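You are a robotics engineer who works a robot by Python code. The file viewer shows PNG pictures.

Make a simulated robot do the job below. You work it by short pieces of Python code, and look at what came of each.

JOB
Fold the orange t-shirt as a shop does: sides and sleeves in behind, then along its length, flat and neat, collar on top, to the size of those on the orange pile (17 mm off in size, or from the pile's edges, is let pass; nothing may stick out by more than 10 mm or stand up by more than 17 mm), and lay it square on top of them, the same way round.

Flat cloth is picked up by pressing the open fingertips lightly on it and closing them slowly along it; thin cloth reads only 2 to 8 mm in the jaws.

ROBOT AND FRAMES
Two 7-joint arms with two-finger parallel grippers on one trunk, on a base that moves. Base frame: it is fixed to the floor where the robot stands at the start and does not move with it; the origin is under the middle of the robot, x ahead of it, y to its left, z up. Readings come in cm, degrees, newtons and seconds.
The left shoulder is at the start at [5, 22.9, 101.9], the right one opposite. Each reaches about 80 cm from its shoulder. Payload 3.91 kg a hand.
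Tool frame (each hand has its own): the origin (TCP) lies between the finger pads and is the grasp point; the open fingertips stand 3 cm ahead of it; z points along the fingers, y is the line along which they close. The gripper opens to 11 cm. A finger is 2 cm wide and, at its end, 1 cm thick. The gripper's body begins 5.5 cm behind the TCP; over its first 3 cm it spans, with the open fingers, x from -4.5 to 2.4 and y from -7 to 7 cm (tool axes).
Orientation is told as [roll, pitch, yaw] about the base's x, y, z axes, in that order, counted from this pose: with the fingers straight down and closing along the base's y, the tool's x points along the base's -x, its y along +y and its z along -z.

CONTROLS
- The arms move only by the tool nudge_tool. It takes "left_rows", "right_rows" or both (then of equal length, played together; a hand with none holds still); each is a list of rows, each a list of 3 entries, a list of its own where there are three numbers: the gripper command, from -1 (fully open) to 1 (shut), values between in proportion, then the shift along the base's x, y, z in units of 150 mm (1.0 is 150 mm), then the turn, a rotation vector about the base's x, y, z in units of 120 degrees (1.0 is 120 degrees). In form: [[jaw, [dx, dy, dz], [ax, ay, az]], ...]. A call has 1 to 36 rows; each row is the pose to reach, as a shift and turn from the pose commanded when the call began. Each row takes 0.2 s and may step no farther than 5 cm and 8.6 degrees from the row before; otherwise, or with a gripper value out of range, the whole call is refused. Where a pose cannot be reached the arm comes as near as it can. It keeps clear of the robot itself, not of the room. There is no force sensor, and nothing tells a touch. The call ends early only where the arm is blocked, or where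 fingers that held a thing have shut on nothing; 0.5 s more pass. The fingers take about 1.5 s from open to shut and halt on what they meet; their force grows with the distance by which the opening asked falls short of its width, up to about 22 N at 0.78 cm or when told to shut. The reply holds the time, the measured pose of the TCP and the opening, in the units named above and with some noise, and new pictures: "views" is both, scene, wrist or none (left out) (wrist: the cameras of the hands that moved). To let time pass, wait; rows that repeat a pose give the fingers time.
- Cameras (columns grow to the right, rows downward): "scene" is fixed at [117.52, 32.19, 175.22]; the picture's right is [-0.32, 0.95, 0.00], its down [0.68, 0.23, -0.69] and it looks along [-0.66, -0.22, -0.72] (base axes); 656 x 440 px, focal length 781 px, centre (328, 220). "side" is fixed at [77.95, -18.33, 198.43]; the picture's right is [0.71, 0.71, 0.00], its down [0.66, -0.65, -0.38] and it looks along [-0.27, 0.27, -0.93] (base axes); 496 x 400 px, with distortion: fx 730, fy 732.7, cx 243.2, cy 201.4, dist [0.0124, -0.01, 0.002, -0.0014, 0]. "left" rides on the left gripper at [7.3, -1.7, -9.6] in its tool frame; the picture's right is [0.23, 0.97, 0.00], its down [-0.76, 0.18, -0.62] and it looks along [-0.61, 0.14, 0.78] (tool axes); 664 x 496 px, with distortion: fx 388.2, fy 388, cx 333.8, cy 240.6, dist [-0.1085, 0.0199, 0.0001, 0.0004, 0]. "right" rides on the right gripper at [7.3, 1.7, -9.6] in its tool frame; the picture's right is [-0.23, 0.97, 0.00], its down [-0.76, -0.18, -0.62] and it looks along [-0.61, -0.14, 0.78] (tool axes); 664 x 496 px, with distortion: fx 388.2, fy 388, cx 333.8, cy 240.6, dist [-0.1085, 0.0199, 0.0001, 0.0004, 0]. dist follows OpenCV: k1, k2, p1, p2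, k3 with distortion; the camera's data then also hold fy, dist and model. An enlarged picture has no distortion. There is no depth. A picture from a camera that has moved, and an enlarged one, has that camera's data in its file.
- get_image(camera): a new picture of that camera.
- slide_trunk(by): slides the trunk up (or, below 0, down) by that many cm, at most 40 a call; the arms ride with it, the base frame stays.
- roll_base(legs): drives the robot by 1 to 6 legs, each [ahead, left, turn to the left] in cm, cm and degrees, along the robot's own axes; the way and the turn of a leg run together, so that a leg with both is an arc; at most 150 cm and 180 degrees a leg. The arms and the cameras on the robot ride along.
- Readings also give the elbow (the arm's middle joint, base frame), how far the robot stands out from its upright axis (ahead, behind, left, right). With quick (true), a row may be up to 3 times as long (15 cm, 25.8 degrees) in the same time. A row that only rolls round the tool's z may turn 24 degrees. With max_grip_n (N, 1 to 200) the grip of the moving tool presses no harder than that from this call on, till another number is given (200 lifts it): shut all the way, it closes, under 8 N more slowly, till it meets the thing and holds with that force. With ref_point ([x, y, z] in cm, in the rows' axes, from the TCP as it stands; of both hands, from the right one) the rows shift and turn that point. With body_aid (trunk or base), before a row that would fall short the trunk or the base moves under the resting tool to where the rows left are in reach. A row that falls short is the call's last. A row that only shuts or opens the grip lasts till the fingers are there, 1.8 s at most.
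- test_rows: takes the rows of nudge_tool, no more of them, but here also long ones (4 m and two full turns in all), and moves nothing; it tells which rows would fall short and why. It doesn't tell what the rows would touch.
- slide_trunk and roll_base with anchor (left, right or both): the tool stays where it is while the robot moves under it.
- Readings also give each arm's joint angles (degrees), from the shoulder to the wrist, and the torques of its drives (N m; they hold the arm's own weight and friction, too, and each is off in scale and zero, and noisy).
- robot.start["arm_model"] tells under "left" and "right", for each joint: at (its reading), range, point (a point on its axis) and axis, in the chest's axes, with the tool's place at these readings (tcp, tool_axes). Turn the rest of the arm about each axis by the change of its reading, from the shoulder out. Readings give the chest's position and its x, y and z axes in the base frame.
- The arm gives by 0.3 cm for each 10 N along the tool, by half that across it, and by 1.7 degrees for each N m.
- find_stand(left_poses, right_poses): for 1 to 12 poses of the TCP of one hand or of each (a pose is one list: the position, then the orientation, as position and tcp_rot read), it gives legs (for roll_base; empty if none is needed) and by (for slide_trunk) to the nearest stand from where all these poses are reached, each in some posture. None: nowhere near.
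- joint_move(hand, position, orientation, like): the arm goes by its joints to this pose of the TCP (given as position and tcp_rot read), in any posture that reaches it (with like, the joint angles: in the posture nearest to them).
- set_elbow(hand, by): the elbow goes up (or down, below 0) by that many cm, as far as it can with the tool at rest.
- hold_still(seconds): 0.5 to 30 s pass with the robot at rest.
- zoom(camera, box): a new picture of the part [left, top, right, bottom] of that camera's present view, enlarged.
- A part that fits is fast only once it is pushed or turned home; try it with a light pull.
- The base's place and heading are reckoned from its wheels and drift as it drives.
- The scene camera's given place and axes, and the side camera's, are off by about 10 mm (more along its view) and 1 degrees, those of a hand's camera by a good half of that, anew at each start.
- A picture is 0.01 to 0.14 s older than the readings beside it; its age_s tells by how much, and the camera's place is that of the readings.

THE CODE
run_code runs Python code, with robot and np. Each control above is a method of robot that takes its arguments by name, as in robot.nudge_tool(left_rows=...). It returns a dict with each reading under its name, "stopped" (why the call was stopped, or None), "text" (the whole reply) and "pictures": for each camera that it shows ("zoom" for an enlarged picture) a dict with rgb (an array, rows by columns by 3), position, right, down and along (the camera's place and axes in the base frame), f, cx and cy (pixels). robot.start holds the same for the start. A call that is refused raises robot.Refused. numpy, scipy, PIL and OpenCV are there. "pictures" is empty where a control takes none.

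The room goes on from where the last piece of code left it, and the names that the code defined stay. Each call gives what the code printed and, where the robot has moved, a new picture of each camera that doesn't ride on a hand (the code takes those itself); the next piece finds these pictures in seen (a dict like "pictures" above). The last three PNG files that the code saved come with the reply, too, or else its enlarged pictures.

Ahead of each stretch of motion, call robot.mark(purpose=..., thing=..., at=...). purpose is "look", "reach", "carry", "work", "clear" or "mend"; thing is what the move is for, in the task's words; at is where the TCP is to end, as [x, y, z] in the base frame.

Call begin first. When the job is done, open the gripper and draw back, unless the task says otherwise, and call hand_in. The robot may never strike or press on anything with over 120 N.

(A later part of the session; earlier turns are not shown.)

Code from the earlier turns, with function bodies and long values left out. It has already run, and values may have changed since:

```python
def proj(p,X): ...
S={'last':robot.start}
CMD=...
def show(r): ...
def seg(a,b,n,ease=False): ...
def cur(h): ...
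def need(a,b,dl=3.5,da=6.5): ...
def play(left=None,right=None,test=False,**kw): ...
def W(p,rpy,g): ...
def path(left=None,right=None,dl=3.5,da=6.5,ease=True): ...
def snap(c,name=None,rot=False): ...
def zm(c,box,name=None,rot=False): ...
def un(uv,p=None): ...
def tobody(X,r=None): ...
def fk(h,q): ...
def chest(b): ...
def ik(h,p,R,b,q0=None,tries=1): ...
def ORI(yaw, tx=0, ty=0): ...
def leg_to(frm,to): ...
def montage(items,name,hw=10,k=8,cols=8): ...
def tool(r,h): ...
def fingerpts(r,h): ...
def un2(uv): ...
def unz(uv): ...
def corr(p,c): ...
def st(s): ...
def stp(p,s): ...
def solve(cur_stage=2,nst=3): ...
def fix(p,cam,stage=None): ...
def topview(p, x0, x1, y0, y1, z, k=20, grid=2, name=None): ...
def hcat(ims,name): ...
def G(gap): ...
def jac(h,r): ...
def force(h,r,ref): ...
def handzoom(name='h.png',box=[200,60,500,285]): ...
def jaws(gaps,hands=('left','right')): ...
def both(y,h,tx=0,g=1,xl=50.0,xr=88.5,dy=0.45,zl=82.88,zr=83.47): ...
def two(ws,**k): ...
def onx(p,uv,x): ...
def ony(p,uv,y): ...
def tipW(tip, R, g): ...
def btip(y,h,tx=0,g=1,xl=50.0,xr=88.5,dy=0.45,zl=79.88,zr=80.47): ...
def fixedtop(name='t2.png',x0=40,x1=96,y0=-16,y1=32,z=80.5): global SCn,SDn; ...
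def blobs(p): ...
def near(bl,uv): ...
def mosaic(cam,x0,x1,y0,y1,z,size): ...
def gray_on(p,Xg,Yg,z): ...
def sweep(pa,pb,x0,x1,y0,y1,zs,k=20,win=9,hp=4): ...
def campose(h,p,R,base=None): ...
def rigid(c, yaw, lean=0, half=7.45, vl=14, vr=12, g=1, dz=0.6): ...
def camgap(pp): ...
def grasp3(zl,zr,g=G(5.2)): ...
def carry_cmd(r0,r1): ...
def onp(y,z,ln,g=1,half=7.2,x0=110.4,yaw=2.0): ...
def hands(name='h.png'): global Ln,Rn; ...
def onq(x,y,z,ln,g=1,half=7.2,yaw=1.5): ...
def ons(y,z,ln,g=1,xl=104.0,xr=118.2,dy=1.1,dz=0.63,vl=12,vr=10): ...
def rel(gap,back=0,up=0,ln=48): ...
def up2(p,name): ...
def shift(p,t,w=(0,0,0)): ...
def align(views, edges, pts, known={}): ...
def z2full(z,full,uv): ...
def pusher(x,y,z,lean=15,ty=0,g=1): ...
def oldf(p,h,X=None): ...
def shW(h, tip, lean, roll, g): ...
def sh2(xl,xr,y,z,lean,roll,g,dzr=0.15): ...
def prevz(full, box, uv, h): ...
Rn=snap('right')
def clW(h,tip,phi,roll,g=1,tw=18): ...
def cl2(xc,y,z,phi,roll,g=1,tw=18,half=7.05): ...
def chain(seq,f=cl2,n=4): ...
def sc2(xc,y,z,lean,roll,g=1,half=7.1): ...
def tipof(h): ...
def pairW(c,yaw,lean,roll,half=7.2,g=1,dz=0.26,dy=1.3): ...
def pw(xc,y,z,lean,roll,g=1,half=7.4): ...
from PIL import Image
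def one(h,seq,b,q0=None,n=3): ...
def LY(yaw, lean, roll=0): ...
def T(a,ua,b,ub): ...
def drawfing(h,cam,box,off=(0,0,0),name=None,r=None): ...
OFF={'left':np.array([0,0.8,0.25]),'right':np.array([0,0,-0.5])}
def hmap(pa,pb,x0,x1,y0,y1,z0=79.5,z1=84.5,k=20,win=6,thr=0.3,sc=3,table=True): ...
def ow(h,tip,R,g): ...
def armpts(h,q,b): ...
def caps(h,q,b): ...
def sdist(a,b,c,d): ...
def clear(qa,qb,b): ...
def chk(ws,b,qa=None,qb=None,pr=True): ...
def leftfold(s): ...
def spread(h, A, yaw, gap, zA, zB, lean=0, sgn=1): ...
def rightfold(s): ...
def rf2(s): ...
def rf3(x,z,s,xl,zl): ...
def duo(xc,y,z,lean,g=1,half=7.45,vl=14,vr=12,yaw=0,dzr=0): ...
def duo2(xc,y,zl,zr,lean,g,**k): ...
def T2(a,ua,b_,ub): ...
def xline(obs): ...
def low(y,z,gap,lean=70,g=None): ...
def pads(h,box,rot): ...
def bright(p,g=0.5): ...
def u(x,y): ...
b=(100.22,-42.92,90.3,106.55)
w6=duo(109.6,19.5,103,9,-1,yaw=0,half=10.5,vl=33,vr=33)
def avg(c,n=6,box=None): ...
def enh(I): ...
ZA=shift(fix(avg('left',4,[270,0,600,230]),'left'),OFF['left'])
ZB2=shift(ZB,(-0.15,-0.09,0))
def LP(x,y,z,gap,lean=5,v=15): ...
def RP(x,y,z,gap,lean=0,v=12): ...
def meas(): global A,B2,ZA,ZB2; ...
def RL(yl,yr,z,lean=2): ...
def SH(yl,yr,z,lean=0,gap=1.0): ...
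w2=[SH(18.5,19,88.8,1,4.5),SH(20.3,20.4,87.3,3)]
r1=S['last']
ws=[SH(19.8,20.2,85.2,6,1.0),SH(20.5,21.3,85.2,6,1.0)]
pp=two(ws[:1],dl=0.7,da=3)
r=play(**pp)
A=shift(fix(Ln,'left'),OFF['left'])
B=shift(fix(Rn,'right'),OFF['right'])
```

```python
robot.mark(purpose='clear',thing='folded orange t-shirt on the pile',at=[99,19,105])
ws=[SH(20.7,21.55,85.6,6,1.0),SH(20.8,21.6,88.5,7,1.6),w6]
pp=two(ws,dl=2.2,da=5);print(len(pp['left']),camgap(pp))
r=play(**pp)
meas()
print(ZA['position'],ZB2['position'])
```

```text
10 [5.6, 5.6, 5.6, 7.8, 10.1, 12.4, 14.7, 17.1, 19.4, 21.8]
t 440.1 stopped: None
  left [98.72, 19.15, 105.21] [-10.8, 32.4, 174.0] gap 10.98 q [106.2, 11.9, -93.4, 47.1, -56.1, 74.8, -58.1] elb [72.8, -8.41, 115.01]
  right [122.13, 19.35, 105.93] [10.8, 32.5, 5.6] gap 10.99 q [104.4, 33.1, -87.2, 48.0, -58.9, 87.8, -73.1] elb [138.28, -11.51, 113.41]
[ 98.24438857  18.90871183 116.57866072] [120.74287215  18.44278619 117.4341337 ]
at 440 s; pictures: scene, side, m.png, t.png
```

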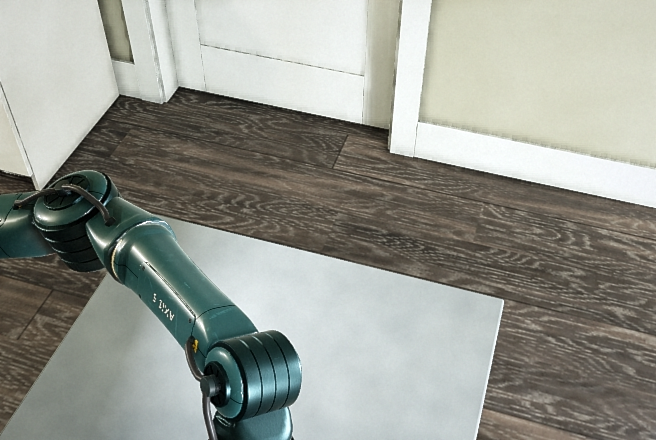

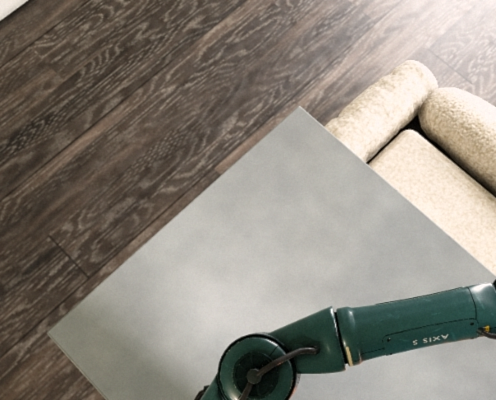

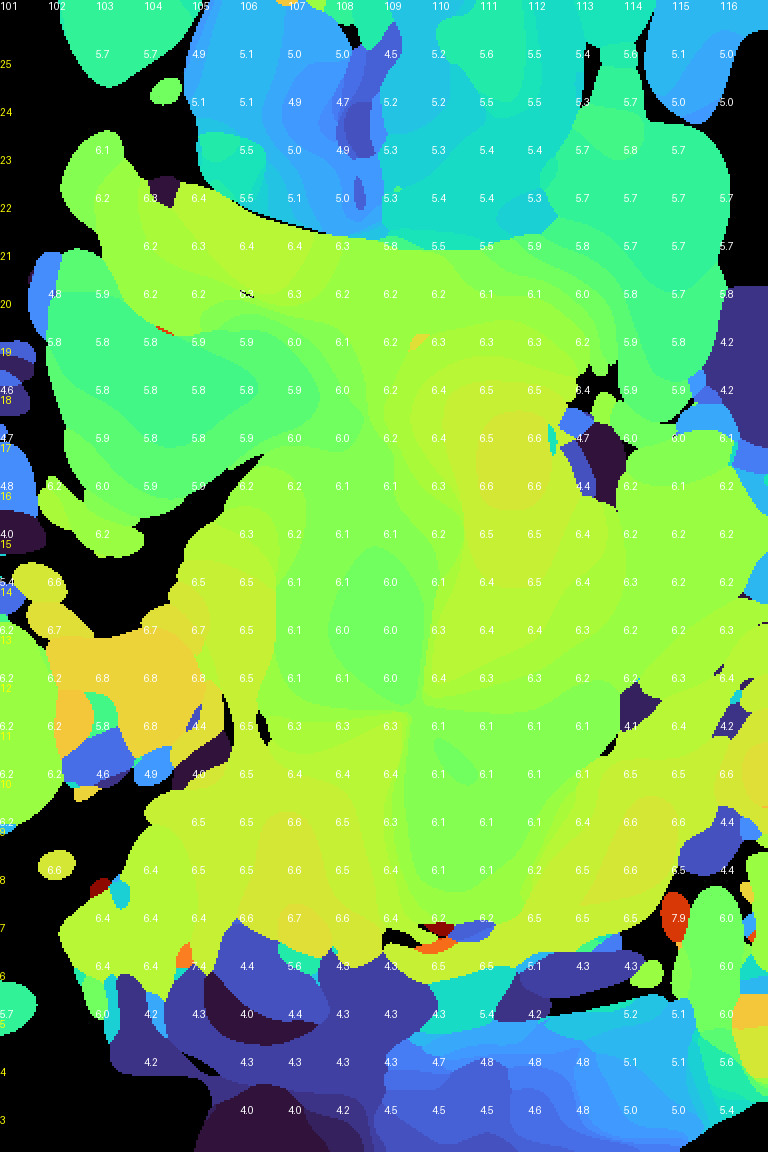

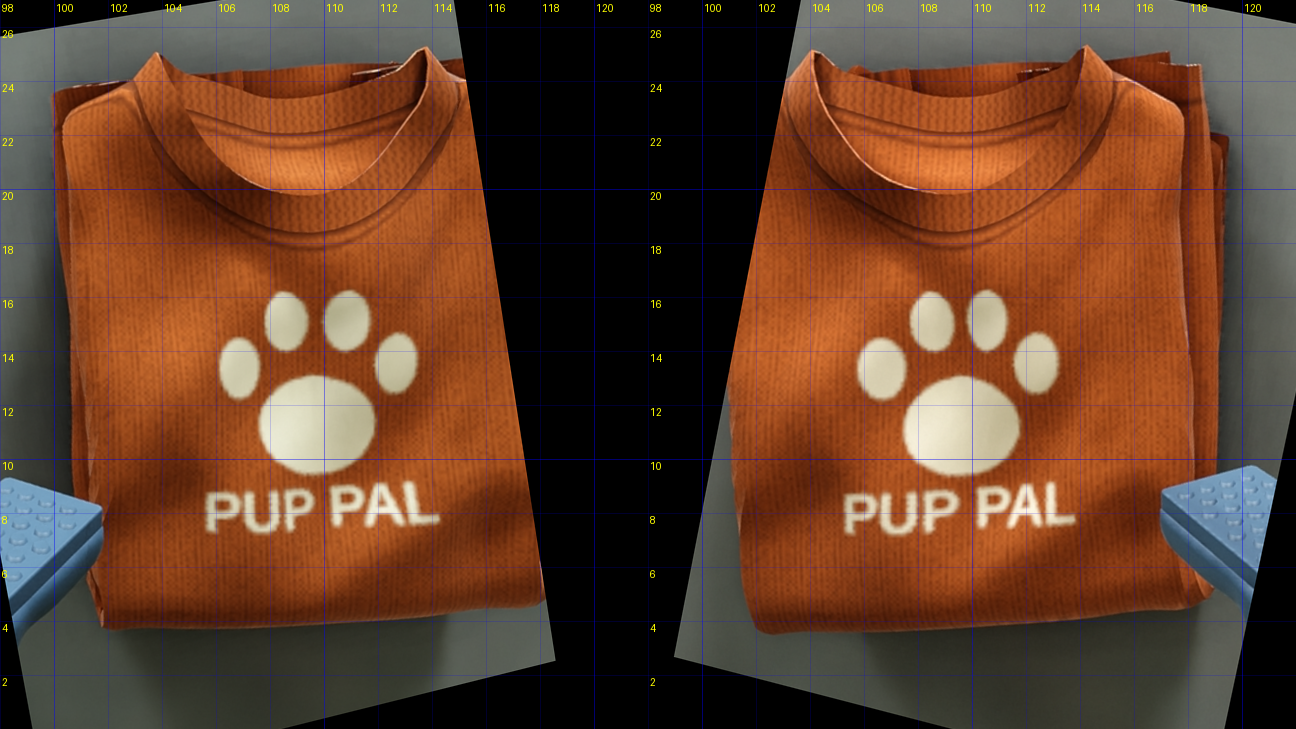

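```python
w7=duo(109.6,-3,106,15,-1,yaw=0,half=12,vl=36,vr=36)
chk([w7],b)
pp=two([w7],dl=3.2,da=5)
t=play(**pp,test=True)
if 'every row is in reach' in t['text']:
    robot.mark(purpose='clear',thing='folded orange t-shirt on the pile',at=[97,-3.6,108])
    r=play(**pp)
    hands('h.png')
    A=shift(fix(Ln,'left'),OFF['left']);B=shift(fix(Rn,'right'),OFF['right'])
    def boxof(p):
        uv=proj(p,np.array([[x,y,z] for x in(99,120) for y in (2,26) for z in (80,87)],float))
        lo=np.clip(uv.min(0),0,[664,496]);hi=np.clip(uv.max(0),0,[664,496]);return [int(lo[0]),int(lo[1]),int(hi[0]),int(hi[1])]
    print(boxof(A),boxof(B),A['position'],B['position'])
    za=zm('left',boxof(A));zb=zm('right',boxof(B))
    hcat([Image.fromarray(za['rgb']).rotate(-90,expand=True),Image.fromarray(zb['rgb']).rotate(90,expand=True)],'z.png')
```

```text
[123.  42. -96. 116. -63.  56. -21.] 0.0 | [113.  74. -83. 113. -55.  79. -49.] 0.0 clear 20.5
every row is in reach
t 442.1 stopped: None
  left [97.12, -3.56, 108.1] [-18.3, 34.1, 169.6] gap 10.98 q [122.0, 42.4, -94.0, 116.4, -64.3, 57.2, -19.6] elb [57.9, -17.4, 119.29]
  right [123.77, -3.32, 108.72] [18.5, 34.9, 10.6] gap 10.99 q [112.0, 74.3, -81.7, 113.6, -55.0, 78.7, -48.8] elb [152.49, -28.2, 110.72]
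[77, 0, 361, 191] [311, 0, 594, 200] [ 96.12920364  -4.97853206 119.38149891] [123.25589134  -5.39550966 120.15937774]
at 442 s; pictures: scene, side, h.png, z.png
```

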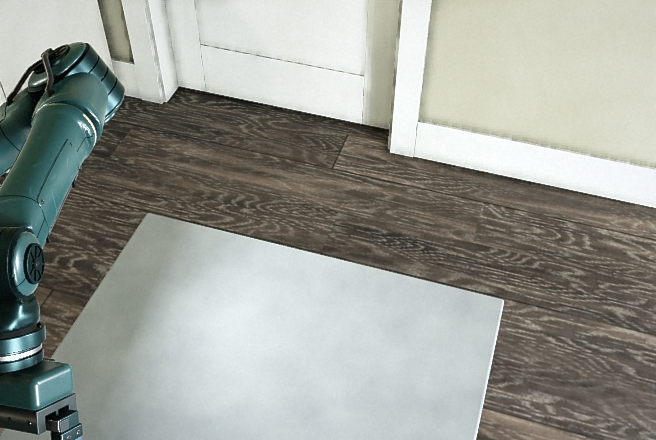

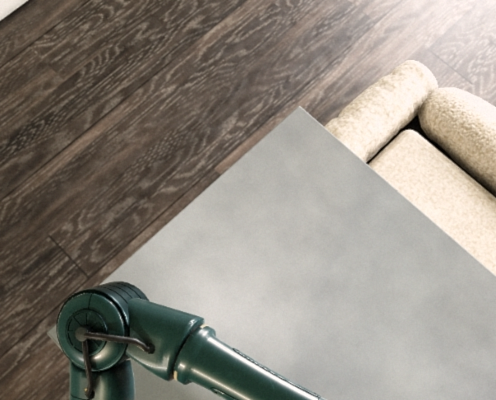

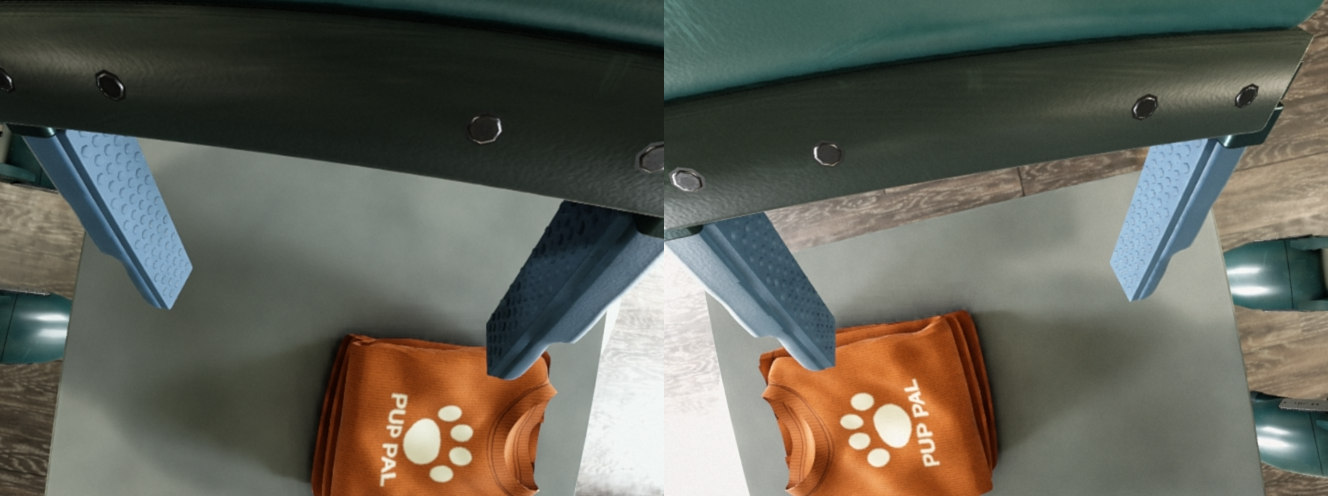

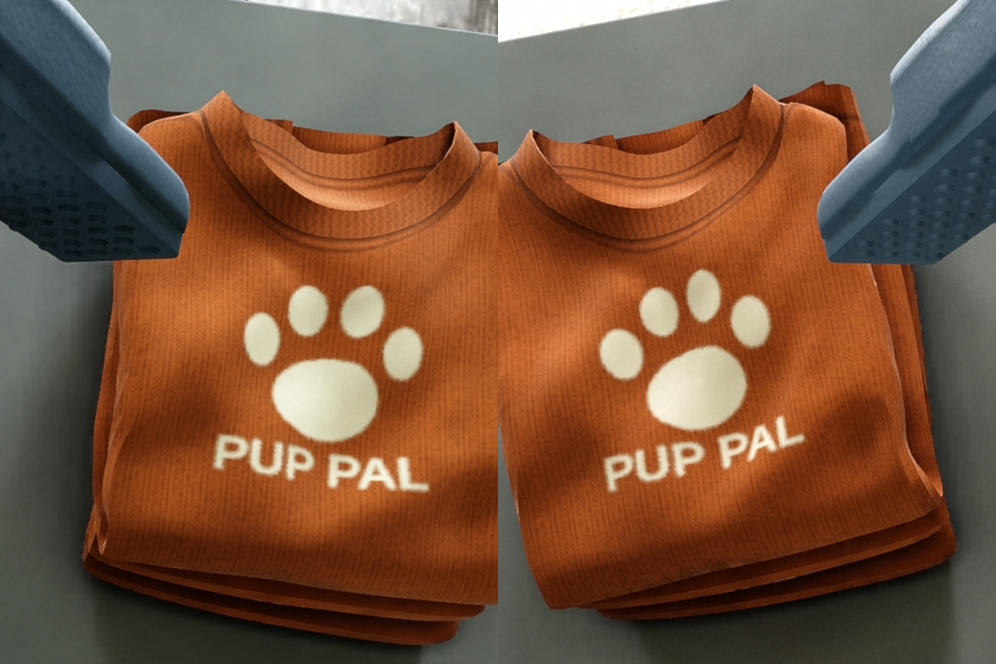

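```python
Za=shift(fix(za,'left'),OFF['left']);Zb=shift(fix(zb,'right'),OFF['right'])
hcat([topview(Zb,99,121,0,9,z,k=20,grid=1) for z in (84.9,82.5,80.7)],'t.png')
print(S['last']['left_finger_gap'],S['last']['right_finger_gap'])
```

```text
10.98 10.99
at 442 s; pictures: t.png
```

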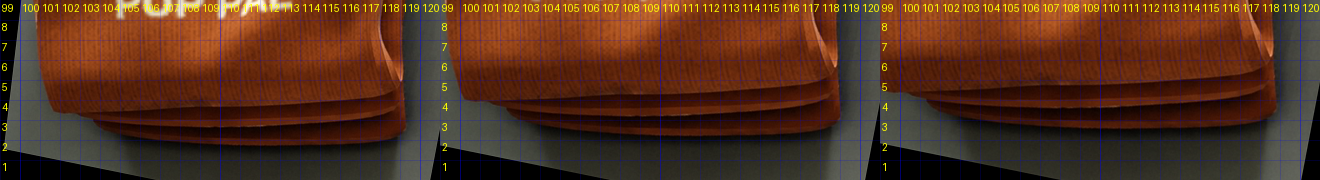

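Request:
hand_in()

```text
Handed in.
```

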